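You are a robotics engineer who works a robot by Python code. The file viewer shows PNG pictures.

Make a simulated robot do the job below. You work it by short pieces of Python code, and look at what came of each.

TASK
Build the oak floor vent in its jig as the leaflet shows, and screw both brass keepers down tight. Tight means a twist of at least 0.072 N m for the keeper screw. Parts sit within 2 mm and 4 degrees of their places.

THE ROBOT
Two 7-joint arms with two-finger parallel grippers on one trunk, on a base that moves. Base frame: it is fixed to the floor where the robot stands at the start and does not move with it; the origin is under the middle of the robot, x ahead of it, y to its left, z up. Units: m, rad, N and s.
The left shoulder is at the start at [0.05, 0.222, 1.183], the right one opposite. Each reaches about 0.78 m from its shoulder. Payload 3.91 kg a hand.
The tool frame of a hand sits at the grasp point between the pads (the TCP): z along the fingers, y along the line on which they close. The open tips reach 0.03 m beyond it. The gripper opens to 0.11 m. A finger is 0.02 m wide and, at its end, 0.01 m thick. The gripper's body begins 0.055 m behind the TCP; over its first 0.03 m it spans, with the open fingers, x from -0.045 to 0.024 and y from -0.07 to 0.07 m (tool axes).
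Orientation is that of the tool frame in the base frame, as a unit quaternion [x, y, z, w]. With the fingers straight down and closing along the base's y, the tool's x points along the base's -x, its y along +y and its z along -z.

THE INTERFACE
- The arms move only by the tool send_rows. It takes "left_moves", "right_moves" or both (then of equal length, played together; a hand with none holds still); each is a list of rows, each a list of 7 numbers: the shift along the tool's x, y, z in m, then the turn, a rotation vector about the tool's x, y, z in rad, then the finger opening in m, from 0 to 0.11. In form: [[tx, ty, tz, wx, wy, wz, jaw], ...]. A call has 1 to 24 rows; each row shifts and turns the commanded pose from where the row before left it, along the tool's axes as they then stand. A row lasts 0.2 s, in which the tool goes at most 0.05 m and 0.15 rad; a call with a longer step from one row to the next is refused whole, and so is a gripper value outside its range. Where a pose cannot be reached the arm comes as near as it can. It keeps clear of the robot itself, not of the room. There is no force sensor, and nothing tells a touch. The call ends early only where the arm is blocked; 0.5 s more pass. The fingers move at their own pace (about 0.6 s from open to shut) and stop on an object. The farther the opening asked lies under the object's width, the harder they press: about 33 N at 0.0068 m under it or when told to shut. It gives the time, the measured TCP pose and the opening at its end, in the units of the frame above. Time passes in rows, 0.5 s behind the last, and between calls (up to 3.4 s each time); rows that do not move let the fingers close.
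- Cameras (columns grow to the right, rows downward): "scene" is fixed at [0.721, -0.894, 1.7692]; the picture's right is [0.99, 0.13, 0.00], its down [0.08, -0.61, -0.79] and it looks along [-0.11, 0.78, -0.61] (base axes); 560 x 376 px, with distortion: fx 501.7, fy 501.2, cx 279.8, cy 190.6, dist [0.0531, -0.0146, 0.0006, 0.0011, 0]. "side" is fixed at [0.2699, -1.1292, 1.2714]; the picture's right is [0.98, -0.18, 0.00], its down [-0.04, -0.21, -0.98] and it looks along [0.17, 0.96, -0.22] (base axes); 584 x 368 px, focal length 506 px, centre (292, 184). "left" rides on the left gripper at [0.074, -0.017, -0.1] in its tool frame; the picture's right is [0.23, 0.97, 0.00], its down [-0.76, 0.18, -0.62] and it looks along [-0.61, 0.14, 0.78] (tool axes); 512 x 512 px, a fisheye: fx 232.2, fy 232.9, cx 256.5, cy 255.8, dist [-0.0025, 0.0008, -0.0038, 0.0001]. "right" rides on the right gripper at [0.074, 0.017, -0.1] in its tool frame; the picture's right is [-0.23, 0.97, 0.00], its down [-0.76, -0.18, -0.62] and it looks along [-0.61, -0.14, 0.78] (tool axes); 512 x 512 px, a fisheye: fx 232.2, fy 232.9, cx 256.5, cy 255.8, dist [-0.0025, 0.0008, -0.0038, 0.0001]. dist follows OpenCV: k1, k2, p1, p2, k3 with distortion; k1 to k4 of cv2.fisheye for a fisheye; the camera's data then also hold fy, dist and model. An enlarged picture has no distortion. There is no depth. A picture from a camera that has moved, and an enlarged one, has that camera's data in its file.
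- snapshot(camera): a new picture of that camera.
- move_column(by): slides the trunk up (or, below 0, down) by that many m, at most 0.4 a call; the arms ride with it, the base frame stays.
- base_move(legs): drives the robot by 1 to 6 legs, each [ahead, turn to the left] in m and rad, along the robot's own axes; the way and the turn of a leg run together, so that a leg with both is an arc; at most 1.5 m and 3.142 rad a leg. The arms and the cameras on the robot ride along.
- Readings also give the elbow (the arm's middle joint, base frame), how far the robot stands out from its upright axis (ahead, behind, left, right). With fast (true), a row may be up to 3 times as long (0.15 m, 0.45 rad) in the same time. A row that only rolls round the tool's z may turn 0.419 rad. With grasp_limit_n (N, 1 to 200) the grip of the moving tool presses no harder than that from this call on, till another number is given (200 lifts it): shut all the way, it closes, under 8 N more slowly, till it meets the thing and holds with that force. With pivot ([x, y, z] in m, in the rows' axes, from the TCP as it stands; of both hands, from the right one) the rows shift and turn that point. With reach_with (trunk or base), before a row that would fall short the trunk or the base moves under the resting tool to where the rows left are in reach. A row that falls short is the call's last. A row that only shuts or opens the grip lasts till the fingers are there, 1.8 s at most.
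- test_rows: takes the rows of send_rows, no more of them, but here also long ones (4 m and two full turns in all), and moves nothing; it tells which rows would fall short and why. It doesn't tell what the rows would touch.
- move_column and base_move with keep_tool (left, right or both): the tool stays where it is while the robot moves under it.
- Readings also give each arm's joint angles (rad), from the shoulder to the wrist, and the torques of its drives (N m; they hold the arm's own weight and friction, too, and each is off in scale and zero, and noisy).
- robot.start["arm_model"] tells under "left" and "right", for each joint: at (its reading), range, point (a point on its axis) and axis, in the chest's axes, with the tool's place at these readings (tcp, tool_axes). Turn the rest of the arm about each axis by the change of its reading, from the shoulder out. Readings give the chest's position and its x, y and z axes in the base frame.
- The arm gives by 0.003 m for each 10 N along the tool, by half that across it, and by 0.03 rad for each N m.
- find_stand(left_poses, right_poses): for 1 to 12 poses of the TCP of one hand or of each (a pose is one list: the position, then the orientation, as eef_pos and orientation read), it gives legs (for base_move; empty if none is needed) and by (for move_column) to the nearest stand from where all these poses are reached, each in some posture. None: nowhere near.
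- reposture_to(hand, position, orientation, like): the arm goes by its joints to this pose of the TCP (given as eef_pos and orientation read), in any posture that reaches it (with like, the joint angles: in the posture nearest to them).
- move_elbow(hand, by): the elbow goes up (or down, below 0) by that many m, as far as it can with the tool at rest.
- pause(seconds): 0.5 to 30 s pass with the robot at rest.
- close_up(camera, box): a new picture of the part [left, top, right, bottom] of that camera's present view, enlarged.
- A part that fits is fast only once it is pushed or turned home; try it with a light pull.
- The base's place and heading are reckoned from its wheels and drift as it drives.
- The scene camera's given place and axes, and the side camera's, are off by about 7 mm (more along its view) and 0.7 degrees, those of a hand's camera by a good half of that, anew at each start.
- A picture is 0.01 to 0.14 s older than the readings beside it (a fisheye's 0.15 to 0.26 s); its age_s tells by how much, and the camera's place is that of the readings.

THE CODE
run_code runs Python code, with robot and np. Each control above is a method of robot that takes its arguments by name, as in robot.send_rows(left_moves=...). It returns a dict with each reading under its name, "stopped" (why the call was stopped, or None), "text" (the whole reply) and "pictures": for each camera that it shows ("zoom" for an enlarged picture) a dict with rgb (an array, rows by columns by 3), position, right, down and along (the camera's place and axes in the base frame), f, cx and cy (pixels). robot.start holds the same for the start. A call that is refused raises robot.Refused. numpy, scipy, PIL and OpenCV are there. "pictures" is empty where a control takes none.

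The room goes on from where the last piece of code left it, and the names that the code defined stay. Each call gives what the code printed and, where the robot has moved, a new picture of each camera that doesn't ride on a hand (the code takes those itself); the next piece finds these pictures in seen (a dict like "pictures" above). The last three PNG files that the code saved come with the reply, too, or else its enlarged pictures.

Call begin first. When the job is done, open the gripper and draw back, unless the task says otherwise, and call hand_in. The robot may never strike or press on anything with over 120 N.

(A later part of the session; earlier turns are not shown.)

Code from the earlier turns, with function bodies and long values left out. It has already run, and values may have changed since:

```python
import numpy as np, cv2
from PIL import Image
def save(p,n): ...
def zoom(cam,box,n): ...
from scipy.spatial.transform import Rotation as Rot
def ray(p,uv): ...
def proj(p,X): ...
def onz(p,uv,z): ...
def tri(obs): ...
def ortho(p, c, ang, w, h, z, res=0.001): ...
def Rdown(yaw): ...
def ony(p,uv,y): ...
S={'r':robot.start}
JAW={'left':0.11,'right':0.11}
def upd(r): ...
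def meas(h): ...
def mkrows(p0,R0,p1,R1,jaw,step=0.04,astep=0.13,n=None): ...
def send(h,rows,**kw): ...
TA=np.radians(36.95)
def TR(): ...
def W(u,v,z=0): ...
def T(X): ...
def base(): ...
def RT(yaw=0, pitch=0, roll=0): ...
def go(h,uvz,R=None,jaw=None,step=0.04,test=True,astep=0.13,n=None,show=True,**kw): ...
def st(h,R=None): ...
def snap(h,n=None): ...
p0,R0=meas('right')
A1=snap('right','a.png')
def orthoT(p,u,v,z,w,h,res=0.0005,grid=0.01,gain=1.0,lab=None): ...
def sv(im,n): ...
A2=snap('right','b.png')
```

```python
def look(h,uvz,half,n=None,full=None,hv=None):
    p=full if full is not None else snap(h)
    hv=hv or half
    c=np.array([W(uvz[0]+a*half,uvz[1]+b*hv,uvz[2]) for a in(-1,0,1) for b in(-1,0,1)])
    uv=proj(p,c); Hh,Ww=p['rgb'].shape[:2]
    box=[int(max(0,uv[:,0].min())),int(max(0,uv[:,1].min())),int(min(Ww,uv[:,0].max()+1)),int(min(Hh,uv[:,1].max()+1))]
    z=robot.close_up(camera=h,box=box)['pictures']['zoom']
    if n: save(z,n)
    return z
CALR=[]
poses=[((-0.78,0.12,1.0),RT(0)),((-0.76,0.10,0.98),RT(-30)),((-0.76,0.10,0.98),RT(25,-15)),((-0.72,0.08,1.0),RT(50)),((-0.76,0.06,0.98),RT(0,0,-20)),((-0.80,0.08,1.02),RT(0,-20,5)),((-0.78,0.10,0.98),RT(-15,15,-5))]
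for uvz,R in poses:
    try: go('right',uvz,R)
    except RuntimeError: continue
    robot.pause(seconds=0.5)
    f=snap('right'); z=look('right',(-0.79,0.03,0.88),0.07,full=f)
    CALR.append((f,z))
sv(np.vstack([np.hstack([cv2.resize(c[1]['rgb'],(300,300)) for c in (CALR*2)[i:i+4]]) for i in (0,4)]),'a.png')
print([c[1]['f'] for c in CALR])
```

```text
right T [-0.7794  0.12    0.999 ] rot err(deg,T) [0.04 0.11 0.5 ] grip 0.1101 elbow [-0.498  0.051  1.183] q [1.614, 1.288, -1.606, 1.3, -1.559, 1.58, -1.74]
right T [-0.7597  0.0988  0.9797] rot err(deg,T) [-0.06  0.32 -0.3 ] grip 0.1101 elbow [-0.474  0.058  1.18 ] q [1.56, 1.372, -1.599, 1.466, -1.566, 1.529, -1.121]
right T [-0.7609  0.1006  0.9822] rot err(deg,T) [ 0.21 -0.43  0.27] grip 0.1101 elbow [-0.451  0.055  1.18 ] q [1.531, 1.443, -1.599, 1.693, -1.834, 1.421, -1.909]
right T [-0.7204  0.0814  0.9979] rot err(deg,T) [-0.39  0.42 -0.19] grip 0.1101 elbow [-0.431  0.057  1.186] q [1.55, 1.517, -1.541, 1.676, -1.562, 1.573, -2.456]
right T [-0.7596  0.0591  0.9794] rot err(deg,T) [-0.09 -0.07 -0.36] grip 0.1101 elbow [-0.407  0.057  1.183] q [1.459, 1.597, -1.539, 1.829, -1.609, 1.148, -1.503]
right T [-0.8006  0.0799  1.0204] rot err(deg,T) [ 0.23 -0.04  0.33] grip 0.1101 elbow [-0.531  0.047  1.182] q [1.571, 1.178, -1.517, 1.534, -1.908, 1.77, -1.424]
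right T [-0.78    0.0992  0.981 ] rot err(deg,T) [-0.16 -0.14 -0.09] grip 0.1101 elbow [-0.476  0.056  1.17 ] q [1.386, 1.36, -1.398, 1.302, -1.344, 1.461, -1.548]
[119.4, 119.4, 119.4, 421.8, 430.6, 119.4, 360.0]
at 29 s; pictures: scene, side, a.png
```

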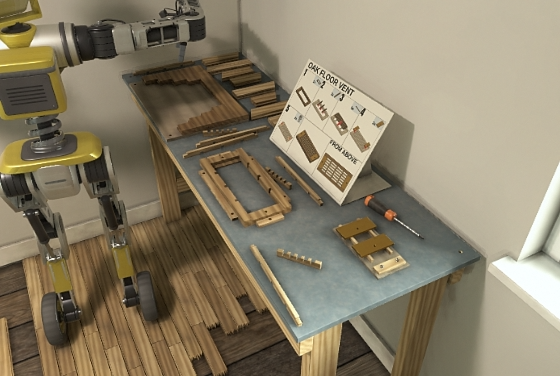

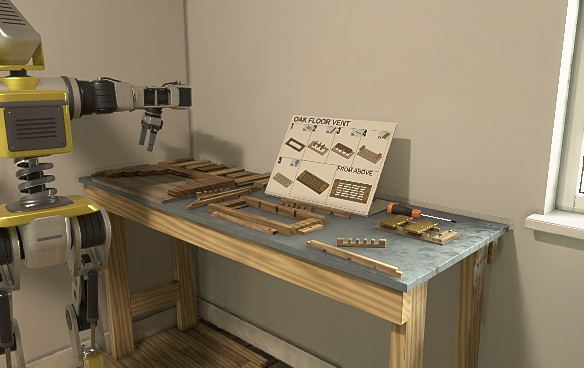

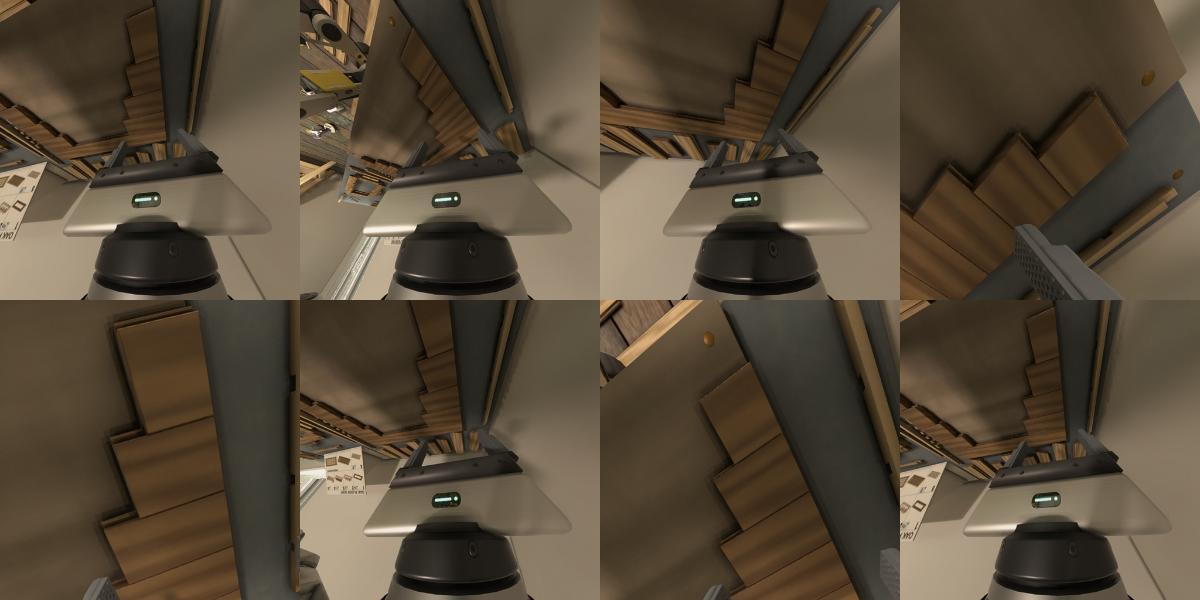

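```python
V=[A1,A2]+[c[0] for c in CALR]
ims=[orthoT(p,-0.83,0.05,0.862,0.24,0.36,res=0.001,gain=1.8) for p in V]
ims.append(ims[0]*0)
sv(np.vstack([np.hstack(ims[:5]),np.hstack(ims[5:])]),'a.png')
```

```text
at 29 s; pictures: a.png
```

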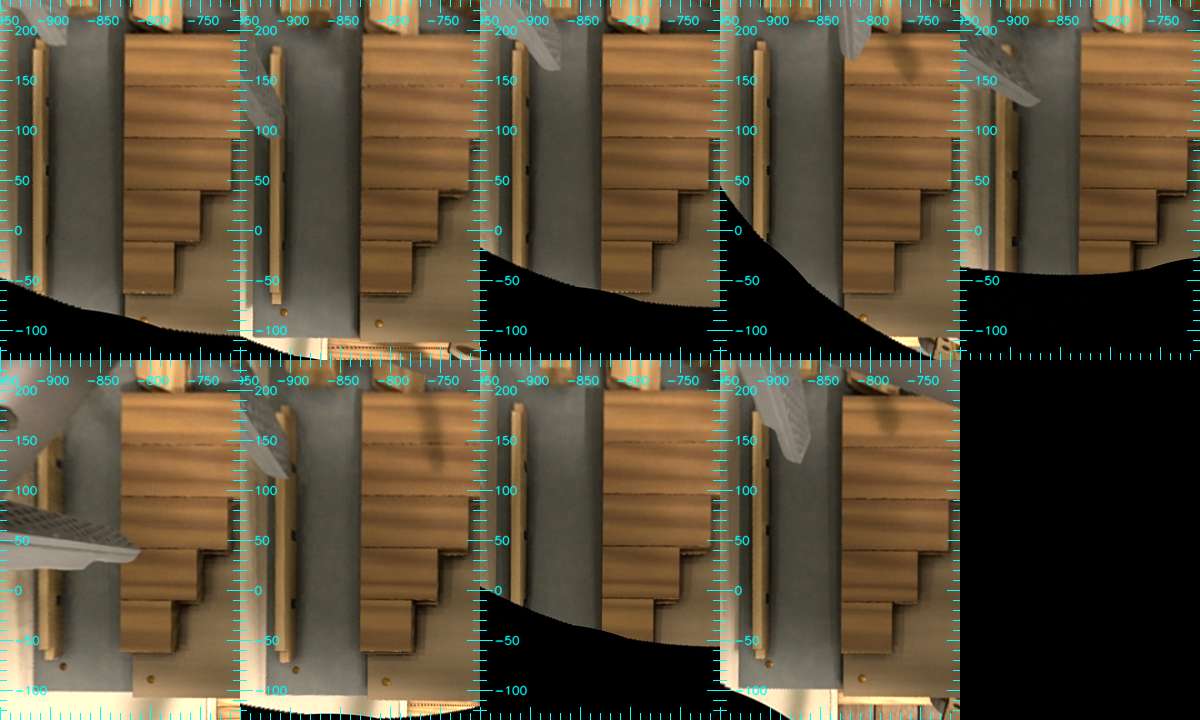

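```python
from scipy.optimize import least_squares
CAL={'left':np.zeros(6),'right':np.zeros(6)}
def corr(p,c):
    Rc=np.stack([p['right'],p['down'],p['along']],1)
    U_,_,Vt=np.linalg.svd(Rc); Rc=U_@Vt
    R2=Rc@Rot.from_rotvec(c[3:]).as_matrix()
    q=dict(p); q['position']=np.array(p['position'])+Rc@c[:3]; q['right'],q['down'],q['along']=R2[:,0],R2[:,1],R2[:,2]
    return q
def patch(p,X,half,res):
    im=ortho(p,X[:2],TA-np.pi/2,2*half,2*half,X[2],res)
    return cv2.cvtColor(im,cv2.COLOR_RGB2GRAY).astype(np.float32)
def match(ref,p,X,half,search,res):
    big=patch(p,X,half+search,res)
    if (big<4).mean()>0.05: return None,0
    m=cv2.matchTemplate(big,ref,cv2.TM_CCOEFF_NORMED)
    _,s,_,(x,y)=cv2.minMaxLoc(m)
    if x in(0,m.shape[1]-1) or y in(0,m.shape[0]-1): return None,0
    dx=0.5*(m[y,x-1]-m[y,x+1])/(m[y,x-1]-2*m[y,x]+m[y,x+1]); dy=0.5*(m[y-1,x]-m[y+1,x])/(m[y-1,x]-2*m[y,x]+m[y+1,x])
    off=np.array([x+dx-(m.shape[1]-1)/2,-(y+dy-(m.shape[0]-1)/2),0])*res
    return X+TR().apply(off),s
def collect(views,c,pts,refs,half=0.008,search=0.012,res=0.0004,thr=0.8):
    obs=[]
    for j,X in enumerate(pts):
        pr_=corr(views[refs[j]],c); ref=patch(pr_,X,half,res)
        for i,p in enumerate(views):
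            q=corr(p,c); Y,s=match(ref,q,X,half,search,res)
            if Y is not None and s>thr: obs.append((i,j,proj(q,Y)[0],s))
    return obs
def BA(views,pts,obs,c0,sig=0.0003,sp=0.0003,sr=0.001):
    n=len(pts); m=len(views)
    byv={}
    for i,j,uv,s in obs: byv.setdefault(i,[]).append((j,uv))
    def f(x):
        c=x[:6];P=x[6:6+3*n].reshape(n,3);D=x[6+3*n:].reshape(m,6);r=[]
        for i,l in byv.items():
            q=corr(views[i],c+D[i]); js=[a for a,b in l]
            d=np.linalg.norm(P[js]-q['position'],axis=1)[:,None]
            r.append(((proj(q,P[js])-np.array([b for a,b in l]))/q['f']*d/sig).ravel())
        r+= [c[:3]/0.005,c[3:]/0.01,(D[:,:3]/sp).ravel(),(D[:,3:]/sr).ravel(),((P-np.array(pts))/0.05).ravel()]
        return np.concatenate(r)
    x0=np.concatenate([c0,np.array(pts).ravel(),np.zeros(6*m)])
    s=least_squares(f,x0,loss='soft_l1',x_scale=0.001)
    no=2*len(obs); cov=np.linalg.pinv(s.jac.T@s.jac)
    print('nobs',len(obs),'rms mm',np.sqrt(np.mean(s.fun[:no]**2))*sig*1000,'med',np.median(np.abs(s.fun[:no]))*sig*1000,'\n cal',s.x[:6],'\n sd',np.sqrt(np.diag(cov)[:6]))
    return s.x[:6],list(s.x[6:6+3*n].reshape(n,3)),s.x[6+3*n:].reshape(m,6)
uvs=[(-0.829,-0.062),(-0.778,-0.062),(-0.778,-0.011),(-0.829,-0.011),(-0.829,0.04),(-0.753,-0.011),(-0.753,0.04),(-0.829,0.092),(-0.829,0.143),(-0.829,0.193),(-0.72,0.04),(-0.906,-0.082),(-0.811,-0.094),(-0.914,-0.063),(-0.914,0.176)]
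pts=[W(u,v,0.862) for u,v in uvs]; refs=[1]*len(pts)
c=np.zeros(6)
for it in range(3):
    obs=collect(V,c,pts,refs,search=0.014 if it==0 else 0.005)
    c,pts,D=BA(V,pts,obs,c)
for j,X in enumerate(pts): print(T(X),sum(o[1]==j for o in obs))
print(D)
```

```text
nobs 88 rms mm 2.1990501772270807 med 0.12930314999618658 
 cal [-0.0023 -0.0004 -0.0041 -0.0039  0.0063  0.0031] 
 sd [0.001  0.001  0.0014 0.0034 0.0034 0.0041]
nobs 92 rms mm 0.49086067628414304 med 0.15060610984258024 
 cal [-0.0016  0.0005 -0.0046 -0.0013  0.006   0.0005] 
 sd [0.0009 0.001  0.0013 0.0029 0.003  0.0037]
nobs 94 rms mm 0.41289398407169625 med 0.166557654310142 
 cal [-0.0015  0.001  -0.0048 -0.0006  0.0061 -0.0009] 
 sd [0.0009 0.001  0.0013 0.0029 0.003  0.0037]
[-0.8197 -0.0593  0.9066] 1
[-0.775  -0.0638  0.8667] 5
[-0.7755 -0.0119  0.8671] 9
[-0.8245 -0.0125  0.8675] 9
[-0.8327  0.0506  0.8367] 4
[-0.7505 -0.0118  0.8664] 6
[-0.7511  0.0391  0.867 ] 9
[-0.8265  0.0921  0.8673] 9
[-0.826   0.1435  0.8663] 8
[-0.8281  0.1921  0.8662] 8
[-0.7185  0.0415  0.8657] 9
[-0.9118 -0.0934  0.8345] 4
[-0.8052 -0.1012  0.8469] 3
[-0.9154 -0.069   0.849 ] 4
[-0.9175  0.1853  0.8535] 6
[[ 0.0011 -0.      0.0002 -0.0002  0.0008  0.0006]
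 [-0.0006  0.0003 -0.     -0.0005 -0.0001 -0.0019]
 [-0.0003  0.0004 -0.0001 -0.0006 -0.0011  0.0003]
 [ 0.     -0.0009  0.0001  0.0005  0.0001  0.    ]
 [-0.0002  0.0002  0.0002 -0.0008 -0.0001 -0.0006]
 [ 0.0003 -0.     -0.0001 -0.     -0.0001  0.0018]
 [ 0.0002 -0.0009 -0.0001  0.0008  0.0006 -0.0003]
 [ 0.0001 -0.0003 -0.0001  0.0012  0.0004  0.0001]
 [-0.0002  0.0007 -0.     -0.0001 -0.0005 -0.    ]]
at 29 s; pictures: none, as the robot has not moved
```

```python
CAL['right']=c.copy()
def C(p,h): return corr(p,CAL[h])
go('right',(-0.85,-0.06,0.99),RT(0,0,-15))
f=snap('right','a.png')
z=look('right',(-0.95,-0.25,0.1),0.2,full=f,n='b.png'); ZW=C(z,'right')
z2=look('right',(-0.915,-0.05,0.845),0.04,full=f,n='c.png'); ZS=C(z2,'right')
print(T(ZW['position']))
```

```text
right T [-0.851  -0.0584  0.9885] rot err(deg,T) [ 0.36 -0.11 -0.09] grip 0.1101 elbow [-0.533  0.047  1.169] q [1.426, 1.168, -1.435, 1.789, -1.745, 1.354, -1.115]
[-0.8398 -0.1354  1.0916]
at 30 s; pictures: scene, side, a.png, b.png, c.png
```

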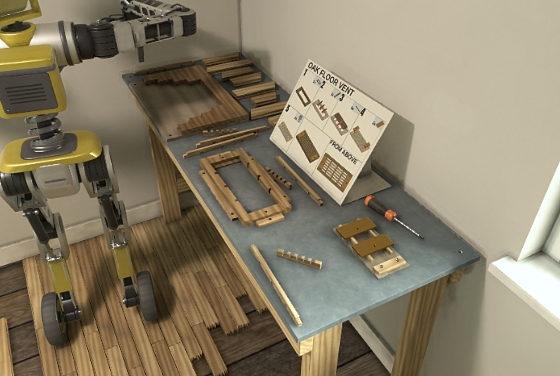

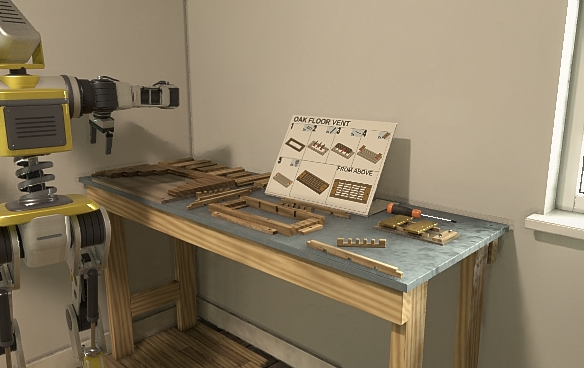

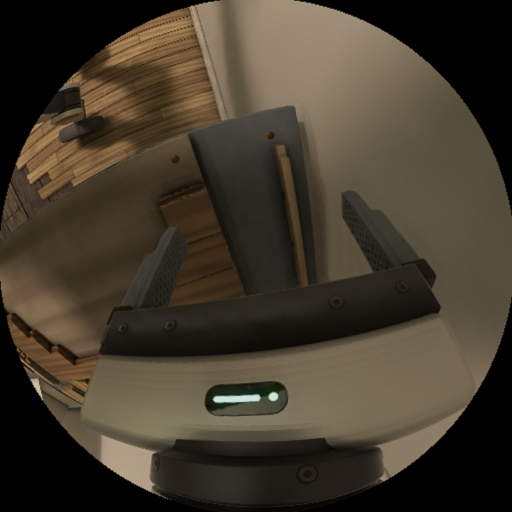

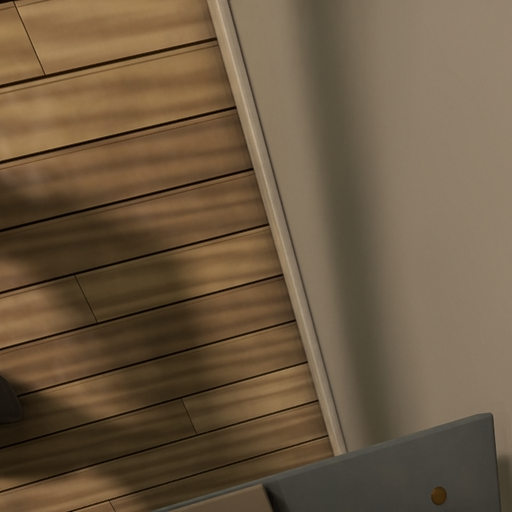

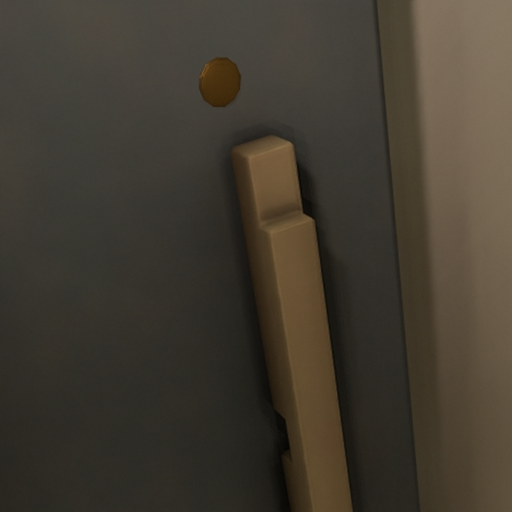

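```python
for uv in [(207,0),(333,455)]: print('floor edge',T(onz(ZW,uv,0.0)))
for uv in [(228,0),(346,452)]: print('skirt top',T(onz(ZW,uv,0.09)),T(onz(ZW,uv,0.14)))
print('table corner',T(onz(ZW,(492,414),0.835)))
for uv in [(270,232),(315,218),(313,511),(352,511)]: print('slat top',T(onz(ZS,uv,0.853)))
print('dot',T(onz(ZS,(220,82),0.8345)),T(onz(ZW,(439,496),0.8345)))
Vc=[C(p,'right') for p in V]
sv(np.hstack([orthoT(p,-0.90,0.06,0.853,0.1,0.34,res=0.0005,gain=1.8) for p in [Vc[0],Vc[1],Vc[6],Vc[8],C(f,'right'),ZS]]),'a.png')
```

```text
floor edge [-0.9564 -0.5952  0.    ]
floor edge [-0.9524 -0.0698  0.    ]
skirt top [-0.9721 -0.5543  0.09  ] [-0.9655 -0.5334  0.14  ]
skirt top [-0.9689 -0.0738  0.09  ] [-0.9624 -0.0769  0.14  ]
table corner [-0.9502 -0.1172  0.835 ]
slat top [-0.9157 -0.063   0.853 ]
slat top [-0.9256 -0.0628  0.853 ]
slat top [-0.916   0.0019  0.853 ]
slat top [-0.9256  0.0054  0.853 ]
dot [-0.9159 -0.0887  0.8345] [-0.916  -0.0885  0.8345]
at 30 s; pictures: a.png
```

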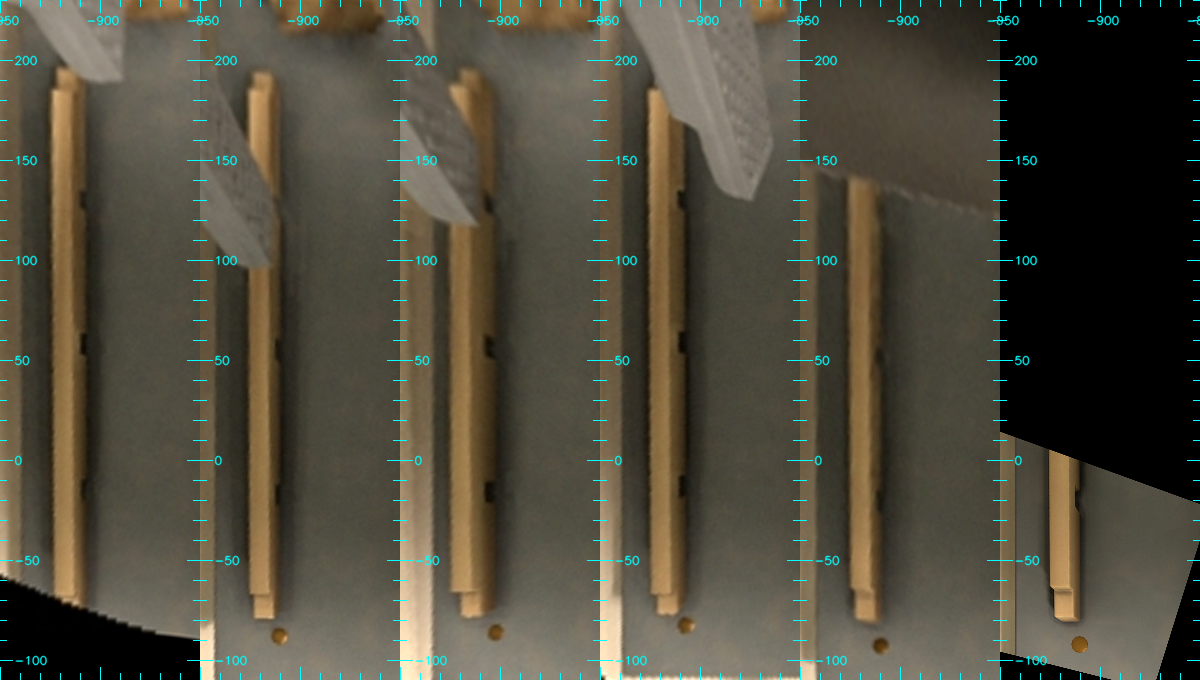

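```python
V.append(f)
poses=[((-0.76,-0.08,0.97),RT(0,-25,-15)),((-0.74,-0.06,0.97),RT(45,-10)),((-0.74,-0.06,0.97),RT(90,0)),((-0.76,-0.02,0.96),RT(120,0,-10)),((-0.72,-0.04,0.96),RT(80,-25,0)),((-0.76,-0.04,0.96),RT(20,10,-25)),((-0.78,-0.03,0.95),RT(-30,0,0)),((-0.78,-0.03,0.95),RT(-60,0,0)),((-0.80,-0.03,0.94),RT(0,0,0))]
for uvz,R in poses:
    try: go('right',uvz,R)
    except RuntimeError: continue
    robot.pause(seconds=0.5)
    V.append(snap('right'))
ims=[orthoT(C(p,'right'),-0.83,0.0,0.866,0.24,0.3,res=0.001,gain=1.8) for p in V[9:]]
while len(ims)<10: ims.append(ims[0]*0)
sv(np.vstack([np.hstack(ims[:5]),np.hstack(ims[5:10])]),'a.png')
```

```text
right T [-0.757  -0.0806  0.971 ] rot err(deg,T) [0.01 0.36 0.17] grip 0.1101 elbow [-0.513  0.052  1.163] q [1.377, 1.239, -1.555, 2.293, -2.21, 1.648, -0.745]
right T [-0.7418 -0.0604  0.9691] rot err(deg,T) [-0.1  -0.01 -0.17] grip 0.1101 elbow [-0.468  0.058  1.175] q [1.408, 1.393, -1.501, 2.143, -1.812, 1.477, -1.763]
right T [-0.7407 -0.059   0.9687] rot err(deg,T) [-0.46 -0.36  0.07] grip 0.1101 elbow [-0.477  0.058  1.171] q [1.396, 1.36, -1.464, 2.014, -1.623, 1.529, -2.663]
NOT MOVED: right hand would fall short: row 3, 4, 5 (row 3: joint 7 at its end (1 is at the shoulder); short by 0.007 m and 0.087 rad; another posture of the arm reaches the last pose; with reach_with the robot looks for a place from which the rows are in reach)
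right T [-0.7174 -0.0406  0.9629] rot err(deg,T) [ 0.61 -0.05 -0.1 ] grip 0.1101 elbow [-0.378  0.048  1.192] q [1.285, 1.7, -1.518, 2.318, -2.007, 1.04, -2.402]
right T [-0.7615 -0.0411  0.9587] rot err(deg,T) [-0.52  0.1   0.01] grip 0.1101 elbow [-0.412  0.056  1.181] q [1.267, 1.569, -1.464, 1.948, -1.375, 0.979, -1.773]
right T [-0.7798 -0.0286  0.95  ] rot err(deg,T) [ 0.38  0.16 -0.3 ] grip 0.1101 elbow [-0.504  0.054  1.169] q [1.346, 1.262, -1.459, 1.796, -1.669, 1.487, -0.682]
right T [-0.7808 -0.0302  0.9488] rot err(deg,T) [-0.01 -0.16  0.32] grip 0.1101 elbow [-0.503  0.052  1.168] q [1.337, 1.258, -1.459, 1.789, -1.662, 1.48, -0.173]
right T [-0.7988 -0.0298  0.9411] rot err(deg,T) [-0.07 -0.22  0.35] grip 0.1101 elbow [-0.523  0.049  1.16 ] q [1.316, 1.19, -1.447, 1.703, -1.677, 1.475, -1.237]
at 48 s; pictures: scene, side, a.png
```

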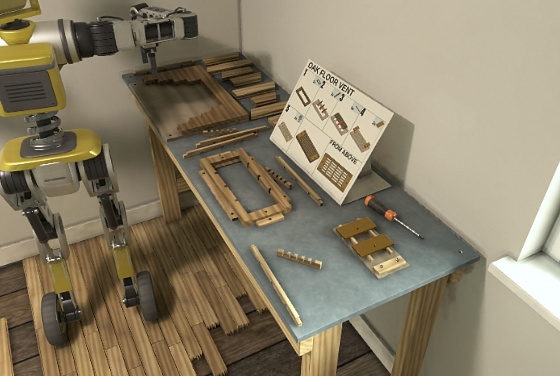

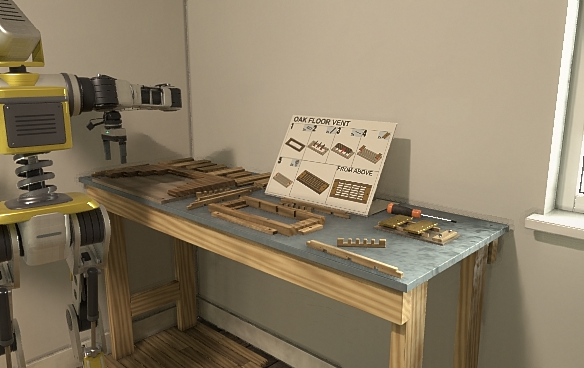

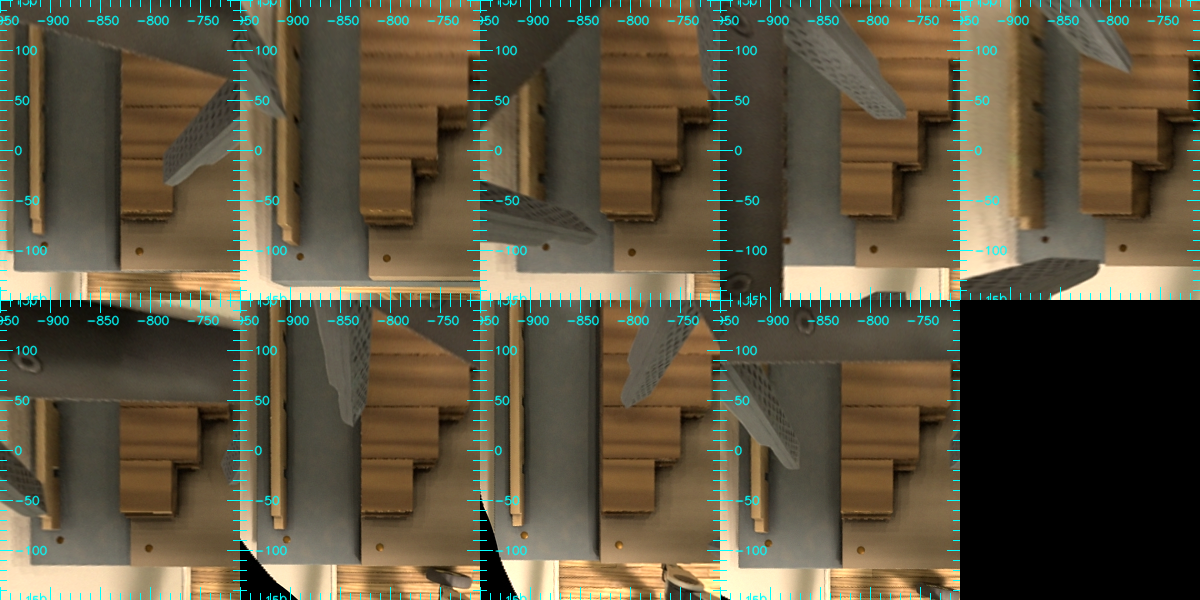

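```python
uvs=[(-0.830,-0.064,.867),(-0.779,-0.064,.867),(-0.779,-0.011,.867),(-0.830,-0.011,.867),(-0.830,0.04,.867),(-0.753,-0.011,.867),(-0.753,0.04,.867),(-0.829,0.092,.867),(-0.829,0.143,.867),(-0.829,0.193,.867),(-0.72,0.04,.867),(-0.9155,-0.092,.836),(-0.809,-0.099,.848),(-0.9205,-0.066,.855),(-0.9205,0.186,.855),(-0.948,-0.117,0.836)]
pts=[W(*a) for a in uvs]; refs=[1]*len(pts)
c=CAL['right'].copy()
for it in range(3):
    obs=collect(V,c,pts,refs,half=0.007,search=0.008 if it==0 else 0.004,thr=0.8)
    c,pts,D=BA(V,pts,obs,c,sp=0.0005)
for j,X in enumerate(pts): print(T(X),sum(o[1]==j for o in obs))
print(D)
```

```text
nobs 162 rms mm 1.130729555815986 med 0.1660576823698684 
 cal [-0.0022  0.0017 -0.0018  0.0025  0.0038  0.0004] 
 sd [0.0006 0.0007 0.0008 0.0016 0.002  0.002 ]
nobs 160 rms mm 0.3732781401290255 med 0.13916179603023882 
 cal [-0.0025  0.0018 -0.0017  0.0039  0.0046  0.0016] 
 sd [0.0006 0.0007 0.0007 0.0017 0.0019 0.002 ]
nobs 158 rms mm 0.3858392299516847 med 0.173639233938367 
 cal [-0.0025  0.0015 -0.0018  0.0018  0.0036  0.0016] 
 sd [0.0005 0.0007 0.0007 0.0015 0.0019 0.002 ]
[-0.8244 -0.0607  0.8653] 6
[-0.7739 -0.0612  0.8672] 9
[-0.7739 -0.007   0.8691] 17
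[-0.8236 -0.0074  0.8687] 17
[-0.8243  0.0439  0.8681] 11
[-0.7482 -0.0068  0.8686] 11
[-0.7488  0.044   0.8686] 18
[-0.8235  0.0973  0.8688] 9
[-0.8226  0.149   0.8674] 9
[-0.8236  0.1995  0.8643] 2
[-0.7158  0.0459  0.8681] 9
[-0.9086 -0.0891  0.836 ] 12
[-0.8029 -0.0959  0.8474] 5
[-0.9149 -0.0627  0.8516] 8
[-0.9171  0.1931  0.851 ] 6
[-0.9424 -0.112   0.8363] 9
[[ 0.0012 -0.      0.0003 -0.0003  0.0002  0.0007]
 [-0.0009  0.0013 -0.0001 -0.0012  0.     -0.0017]
 [-0.0004  0.0006 -0.0005  0.     -0.0005 -0.    ]
 [ 0.0009 -0.0003 -0.0001  0.0002  0.0003  0.0004]
 [-0.0003  0.      0.      0.0002  0.0003 -0.0007]
 [ 0.0015 -0.0002 -0.0003  0.0003  0.0006  0.0002]
 [ 0.0007 -0.0006  0.0002  0.0004  0.0009 -0.0006]
 [-0.0001 -0.0005  0.0001  0.0003 -0.     -0.0002]
 [ 0.0001  0.0018 -0.0006  0.0001  0.0001 -0.0001]
 [-0.0008  0.0005 -0.0004 -0.0004 -0.0008  0.0009]
 [-0.0004  0.0006  0.     -0.     -0.0002 -0.0004]
 [ 0.0005 -0.0003 -0.      0.0003  0.0005  0.0001]
 [-0.0007  0.0001 -0.     -0.0003 -0.001   0.0005]
 [ 0.0003 -0.      0.0006 -0.0001 -0.0002  0.0003]
 [ 0.      0.0002 -0.0001 -0.0003  0.0001  0.0004]
 [-0.0003 -0.0003 -0.0002  0.0001 -0.0001 -0.0002]
 [-0.     -0.0003  0.0006  0.0003 -0.0002  0.0007]
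 [-0.0001 -0.0005  0.0013 -0.     -0.0002 -0.001 ]]
at 48 s; pictures: none, as the robot has not moved
```

```python
CAL['right']=c.copy()
f=snap('right'); p,Rm=meas('right'); q=C(f,'right')
def toolray(q,uv,p,Rm):
    o,d=ray(q,uv); return Rm.inv().apply(o-p),Rm.inv().apply(d)
print('cam in tool',Rm.inv().apply(q['position']-p),Rm.inv().apply(f['position']-p))
for uv in [(109,320),(100,352),(440,313),(420,263),(100,357),(82,415),(475,395),(440,315),(152,455),(382,450)]:
    o,d=toolray(q,uv,p,Rm); print(uv,[o+d*(x-o[0])/d[0] for x in (0.015,0.024)])
for uv in [(177,227),(349,191),(342,195),(187,247)]:
    o,d=toolray(q,uv,p,Rm); print('tip',uv,o+d*(0.03-o[2])/d[2])
zoom('side',[70,70,170,180],'a.png')
zoom('scene',[110,0,210,90],'b.png')
Vc=[C(p,'right') for p in V]
sv(np.hstack([orthoT(p,-0.90,0.06,0.852,0.1,0.34,res=0.0005,gain=1.8) for p in [Vc[0],Vc[1],Vc[6],Vc[9],Vc[15],Vc[16]]]),'c.png')
```

```text
cam in tool [ 0.0739  0.0163 -0.1024] [ 0.0733  0.0187 -0.1001]
(109, 320) [array([ 0.015 , -0.0653, -0.0524]), array([ 0.024 , -0.0528, -0.06  ])]
(100, 352) [array([ 0.015 , -0.0623, -0.0693]), array([ 0.024 , -0.0503, -0.0743])]
(440, 313) [array([ 0.015 ,  0.0601, -0.0714]), array([ 0.024 ,  0.0534, -0.0761])]
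(420, 263) [array([ 0.015 ,  0.0644, -0.0489]), array([ 0.024 ,  0.057 , -0.0571])]
(100, 357) [array([ 0.015 , -0.061 , -0.0716]), array([ 0.024 , -0.0492, -0.0763])]
(82, 415) [array([ 0.015 , -0.0606, -0.0973]), array([ 0.024 , -0.0489, -0.0981])]
(475, 395) [array([ 0.015 ,  0.0595, -0.1   ]), array([ 0.024 ,  0.0529, -0.1004])]
(440, 315) [array([ 0.015 ,  0.0597, -0.0721]), array([ 0.024 ,  0.053 , -0.0767])]
(152, 455) [array([ 0.015 , -0.0265, -0.1033]), array([ 0.024 , -0.02  , -0.1032])]
(382, 450) [array([ 0.015 ,  0.0308, -0.1035]), array([ 0.024 ,  0.0285, -0.1033])]
tip (177, 227) [ 0.0088 -0.0552  0.03  ]
tip (349, 191) [0.0088 0.0621 0.03  ]
tip (342, 195) [0.0068 0.0571 0.03  ]
tip (187, 247) [-0.0089 -0.055   0.03  ]
at 48 s; pictures: a.png, b.png, c.png
```

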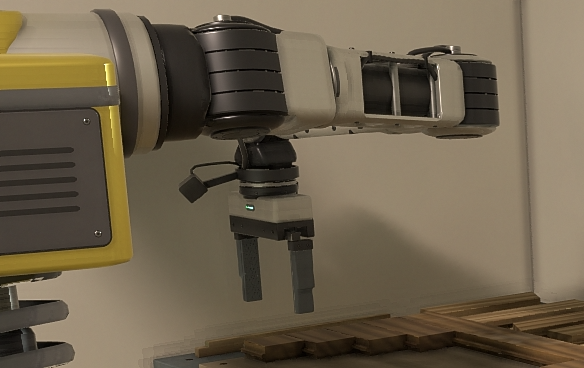

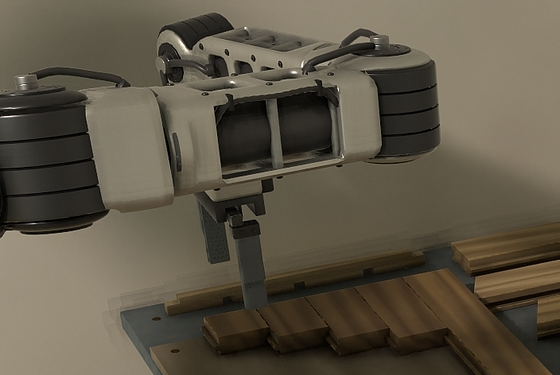

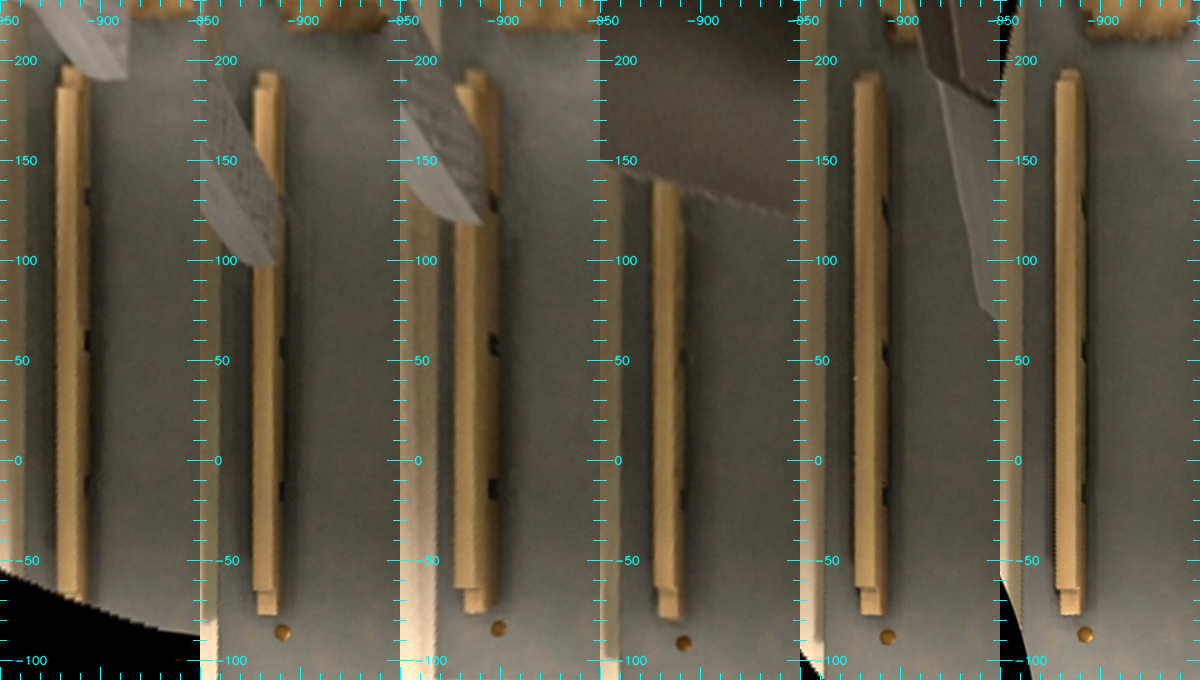

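```python
def tcp_for(tip,R,off=(0,0,0.03)): return np.array(tip)-TR().inv().apply(R.apply(off))
def gotip(h,tip,R,jaw=None,off=(0,0,0.03),**kw): return go(h,tcp_for(tip,R,off),R,jaw,**kw)
def tipof(h,off=(0,0,0.03)):
    p,Rm=meas(h); return T(p+Rm.apply(off))
Rg=RT(0,0,-18)
gotip('right',(-0.84,0.06,0.92),Rg,0.026)
gotip('right',(-0.915,0.06,0.88),Rg,0.026,step=0.02)
gotip('right',(-0.9195,0.06,0.865),Rg,0.026,step=0.01)
print(tipof('right'))
f=snap('right','a.png'); z=look('right',(-0.918,0.05,0.86),0.03,full=f,n='b.png')
zoom('scene',[130,10,230,100],'c.png')
```

```text
right T [-0.8302  0.0598  0.9485] rot err(deg,T) [-0.18  0.49 -0.31] grip 0.0266 elbow [-0.485  0.057  1.159] q [1.265, 1.328, -1.375, 1.562, -1.662, 1.148, -1.504]
right T [-0.9063  0.0601  0.9088] rot err(deg,T) [ 0.14 -0.21  0.08] grip 0.0266 elbow [-0.565  0.031  1.132] q [1.246, 1.031, -1.379, 1.176, -1.679, 1.117, -1.614]
right T [-0.9095  0.0606  0.8935] rot err(deg,T) [ 0.14 -0.21  0.08] grip 0.0266 elbow [-0.568  0.027  1.127] q [1.222, 1.002, -1.381, 1.131, -1.677, 1.086, -1.632]
[-0.9186  0.0606  0.8649]
at 51 s; pictures: scene, side, a.png, b.png, c.png
```

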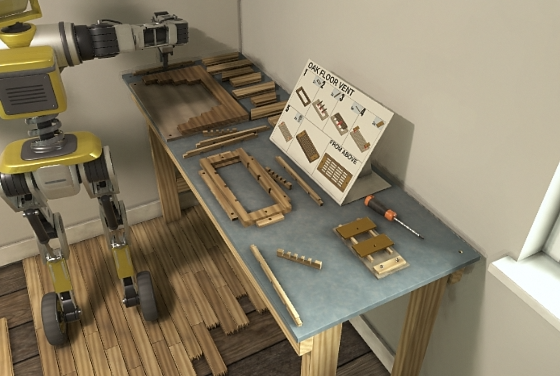

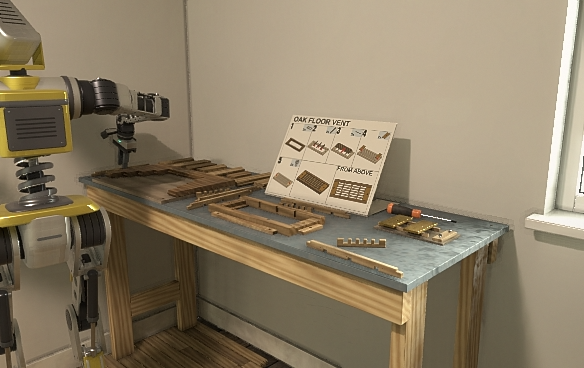

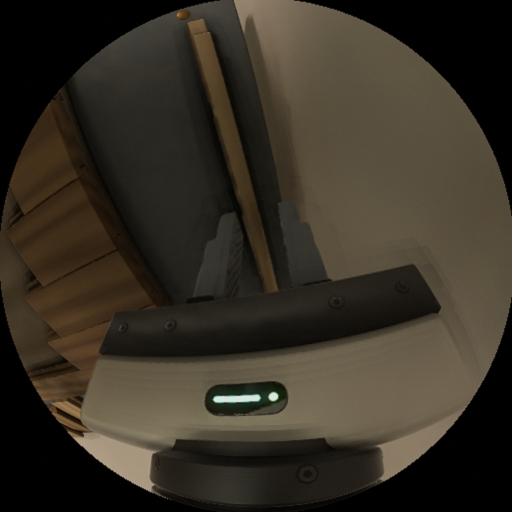

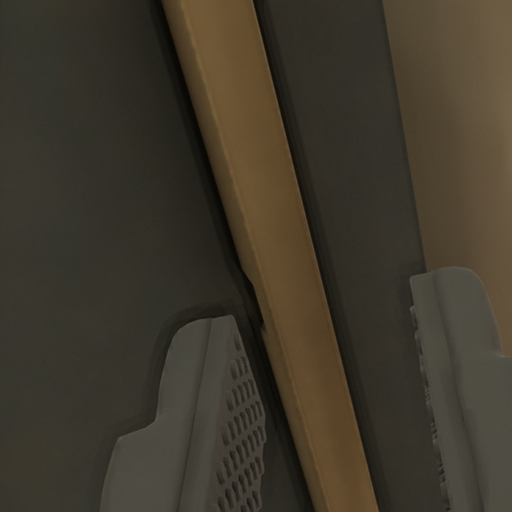

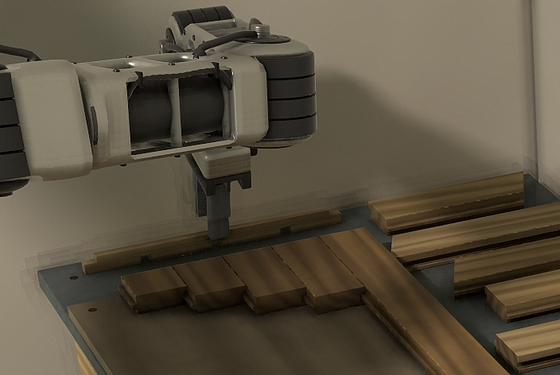

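```python
zc=C(z,'right')
for uv in [(188,0),(252,0),(255,250),(308,250)]: print(T(onz(zc,uv,0.852)))
def rel(h,d,jaw=None,n=1,rot=(0,0,0),show=True,**kw):
    # shift by d in T axes (and turn by rot, deg, about T axes)
    p0,R0=meas(h)
    if jaw is None: jaw=JAW[h]
    R1=Rot.from_rotvec(TR().apply(np.radians(rot)))*R0
    r=send(h,mkrows(p0,R0,p0+TR().apply(d),R1,jaw,n=n),**kw)
    if show: print(h,'tip',tipof(h),'grip',r[h+'_grip_width'],'tq',r[h+'_joint torques'])
    return r
rel('right',(-0.0005,0,-0.012),n=2)
rel('right',(0,0,-0.009),n=2)
f=snap('right','a.png'); z=look('right',(-0.918,0.05,0.85),0.03,full=f,n='b.png')
```

```text
[-0.914   0.0095  0.852 ]
[-0.9225  0.0119  0.852 ]
[-0.9134  0.0458  0.852 ]
[-0.9216  0.0487  0.852 ]
right tip [-0.9195  0.0609  0.8511] grip 0.0266 tq [10.69, 3.73, 5.48, 0.84, 0.05, -0.21, -0.01]
right tip [-0.9196  0.0603  0.8469] grip 0.0264 tq [7.78, 1.95, 3.79, 0.15, 0.1, -0.08, -0.09]
at 53 s; pictures: scene, side, a.png, b.png
```

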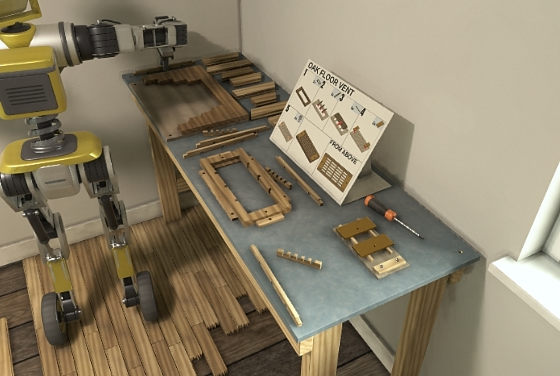

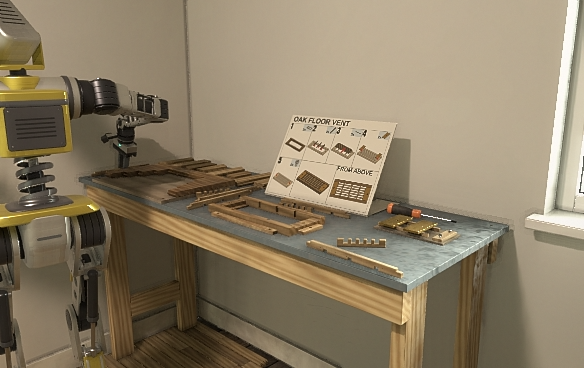

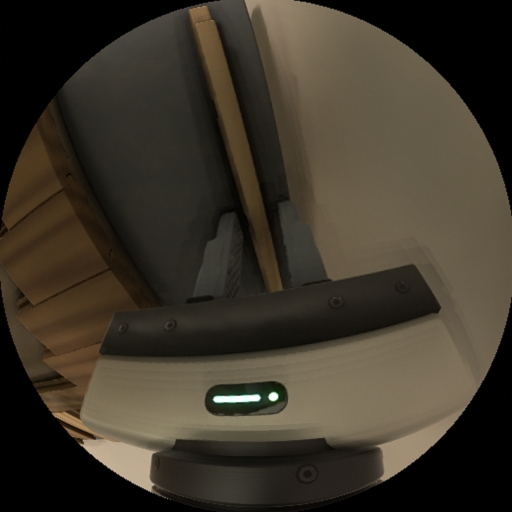

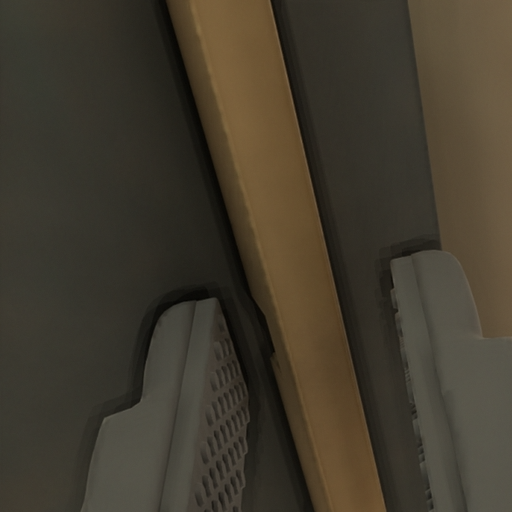

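```python
rel('right',(0,0,0.002))
def grip(h,jaw,**kw):
    r=send(h,[[0,0,0,0,0,0,jaw]],**kw); print(h,'grip',r[h+'_grip_width'],'tip',tipof(h)); return r
grip('right',0.0)
rel('right',(0.004,0,0.015),n=2)
f=snap('right','a.png'); z=look('right',tipof('right'),0.03,full=f,n='b.png')
zoom('scene',[130,10,230,100],'c.png')
```

```text
right tip [-0.9197  0.0602  0.8468] grip 0.0264 tq [9.47, 3.32, 4.08, 0.75, 0.02, -0.02, -0.02]
right grip 0.0095 tip [-0.9184  0.0612  0.8452]
right tip [-0.9152  0.0602  0.86  ] grip 0.0095 tq [10.92, 2.76, 5.69, 0.11, 0.16, -0.17, -0.09]
at 55 s; pictures: scene, side, a.png, b.png, c.png
```

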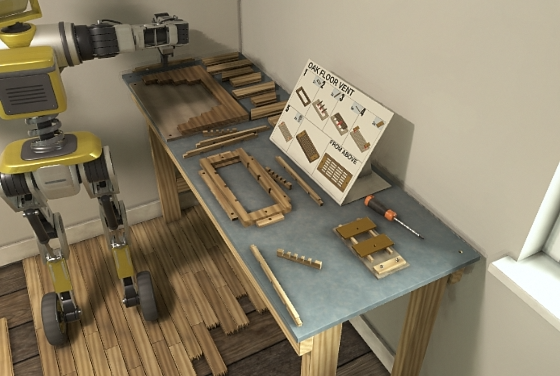

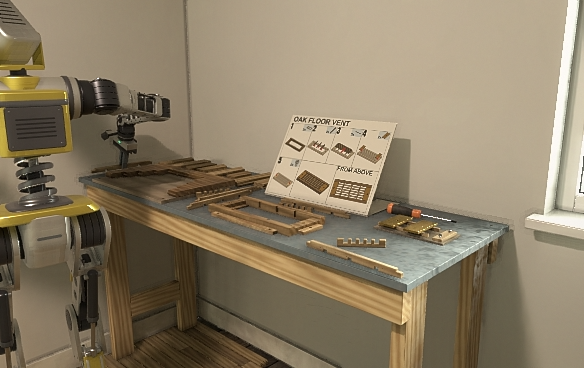

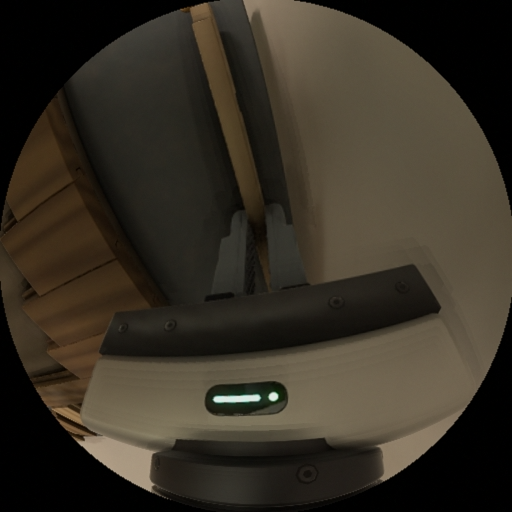

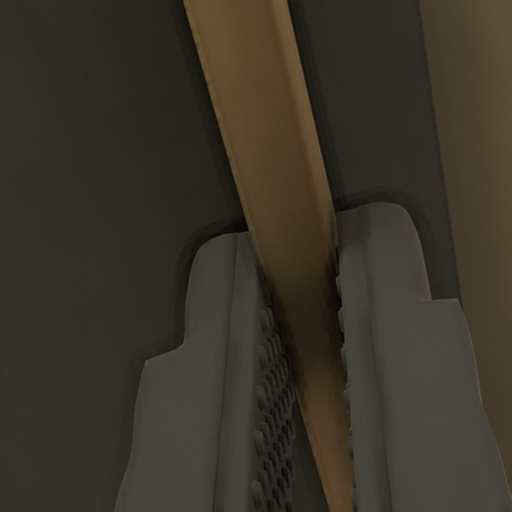

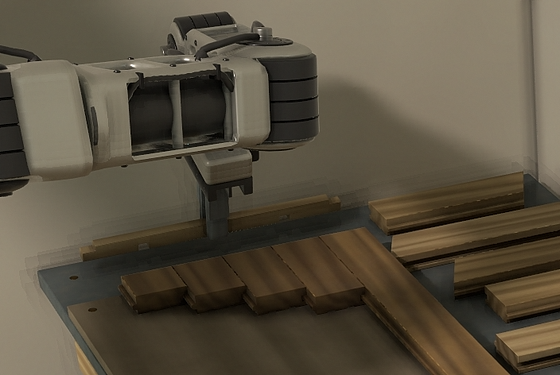

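```python
rel('right',(0.02,0,0.04),n=3)
gotip('right',(-0.80,0.04,0.96),RT(0))
gotip('right',(-0.62,-0.08,1.02),RT(60))
p0s=robot.start
pr0=dict(position=np.array([0.3376,-0.0542,1.158])+np.array([-0.074,0.017,0.1]),right=np.array([0.23,0.97,0]),down=np.array([0.76,-0.18,0.62]),along=np.array([0.61,-0.14,-0.78]),f=232.2,fy=232.9,cx=256.5,cy=255.8,dist=f['dist'],model='fisheye')
for nm,uv in [('tape',(189,166)),('pencil',(172,178)),('box',(160,80)),('box2',(150,42)),('board',(215,198)),('board',(235,225)),('level',(183,205))]: print(nm,T(onz(pr0,uv,0.0)))
f=snap('right','a.png')
```

```text
right tip [-0.8958  0.0605  0.9012] grip 0.0095 tq [10.12, 2.53, 6.0, 0.24, 0.13, -0.19, -0.09]
right T [-0.8     0.0403  0.9894] rot err(deg,T) [-0.07 -0.22 -0.33] grip 0.0095 elbow [-0.512  0.048  1.168] q [1.429, 1.241, -1.398, 1.529, -1.618, 1.611, -1.459]
right T [-0.6193 -0.0801  1.0491] rot err(deg,T) [-0.02  0.11  0.11] grip 0.0095 elbow [-0.362  0.047  1.194] q [1.478, 1.747, -1.232, 2.429, -1.372, 1.717, -2.098]
tape [ 0.6668 -0.4045  0.    ]
pencil [ 0.7898 -0.4503  0.    ]
box [ 0.346  -0.8281  0.    ]
box2 [ 0.1895 -1.0228  0.    ]
board [ 0.7413 -0.1671  0.    ]
board [0.8166 0.0401 0.    ]
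level [ 0.9029 -0.3012 -0.    ]
at 59 s; pictures: scene, side, a.png
```

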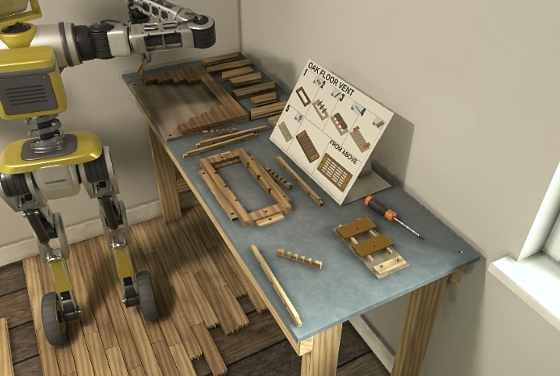

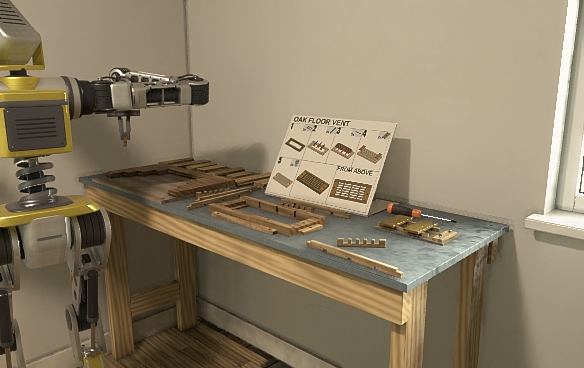

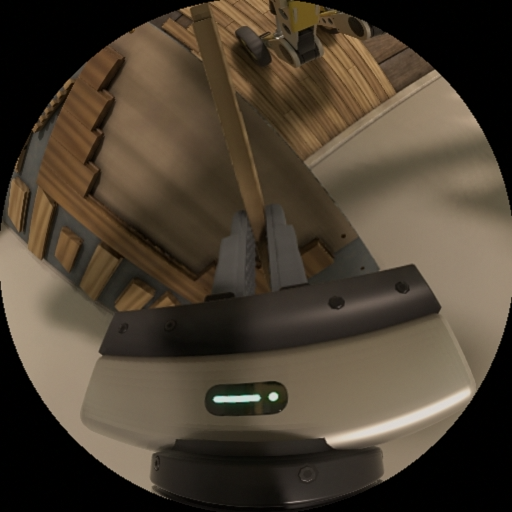

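```python
r=upd(robot.base_move(legs=[[-0.495,0]])); print(base())
r=upd(robot.base_move(legs=[[0,float(-np.radians(base()[2]))]])); print(base()); print(r['stands out'])
f=snap('left','a.png'); f=snap('right','b.png')
```

```text
(np.float64(0.04943256164551313), np.float64(-0.5489696456537124), np.float64(79.81879864766177))
(np.float64(0.049909960804607245), np.float64(-0.5508303148996818), np.float64(0.4068482425296715))
[0.296, 0.293, 0.564, 0.583]
at 66 s; pictures: scene, side, a.png, b.png
```

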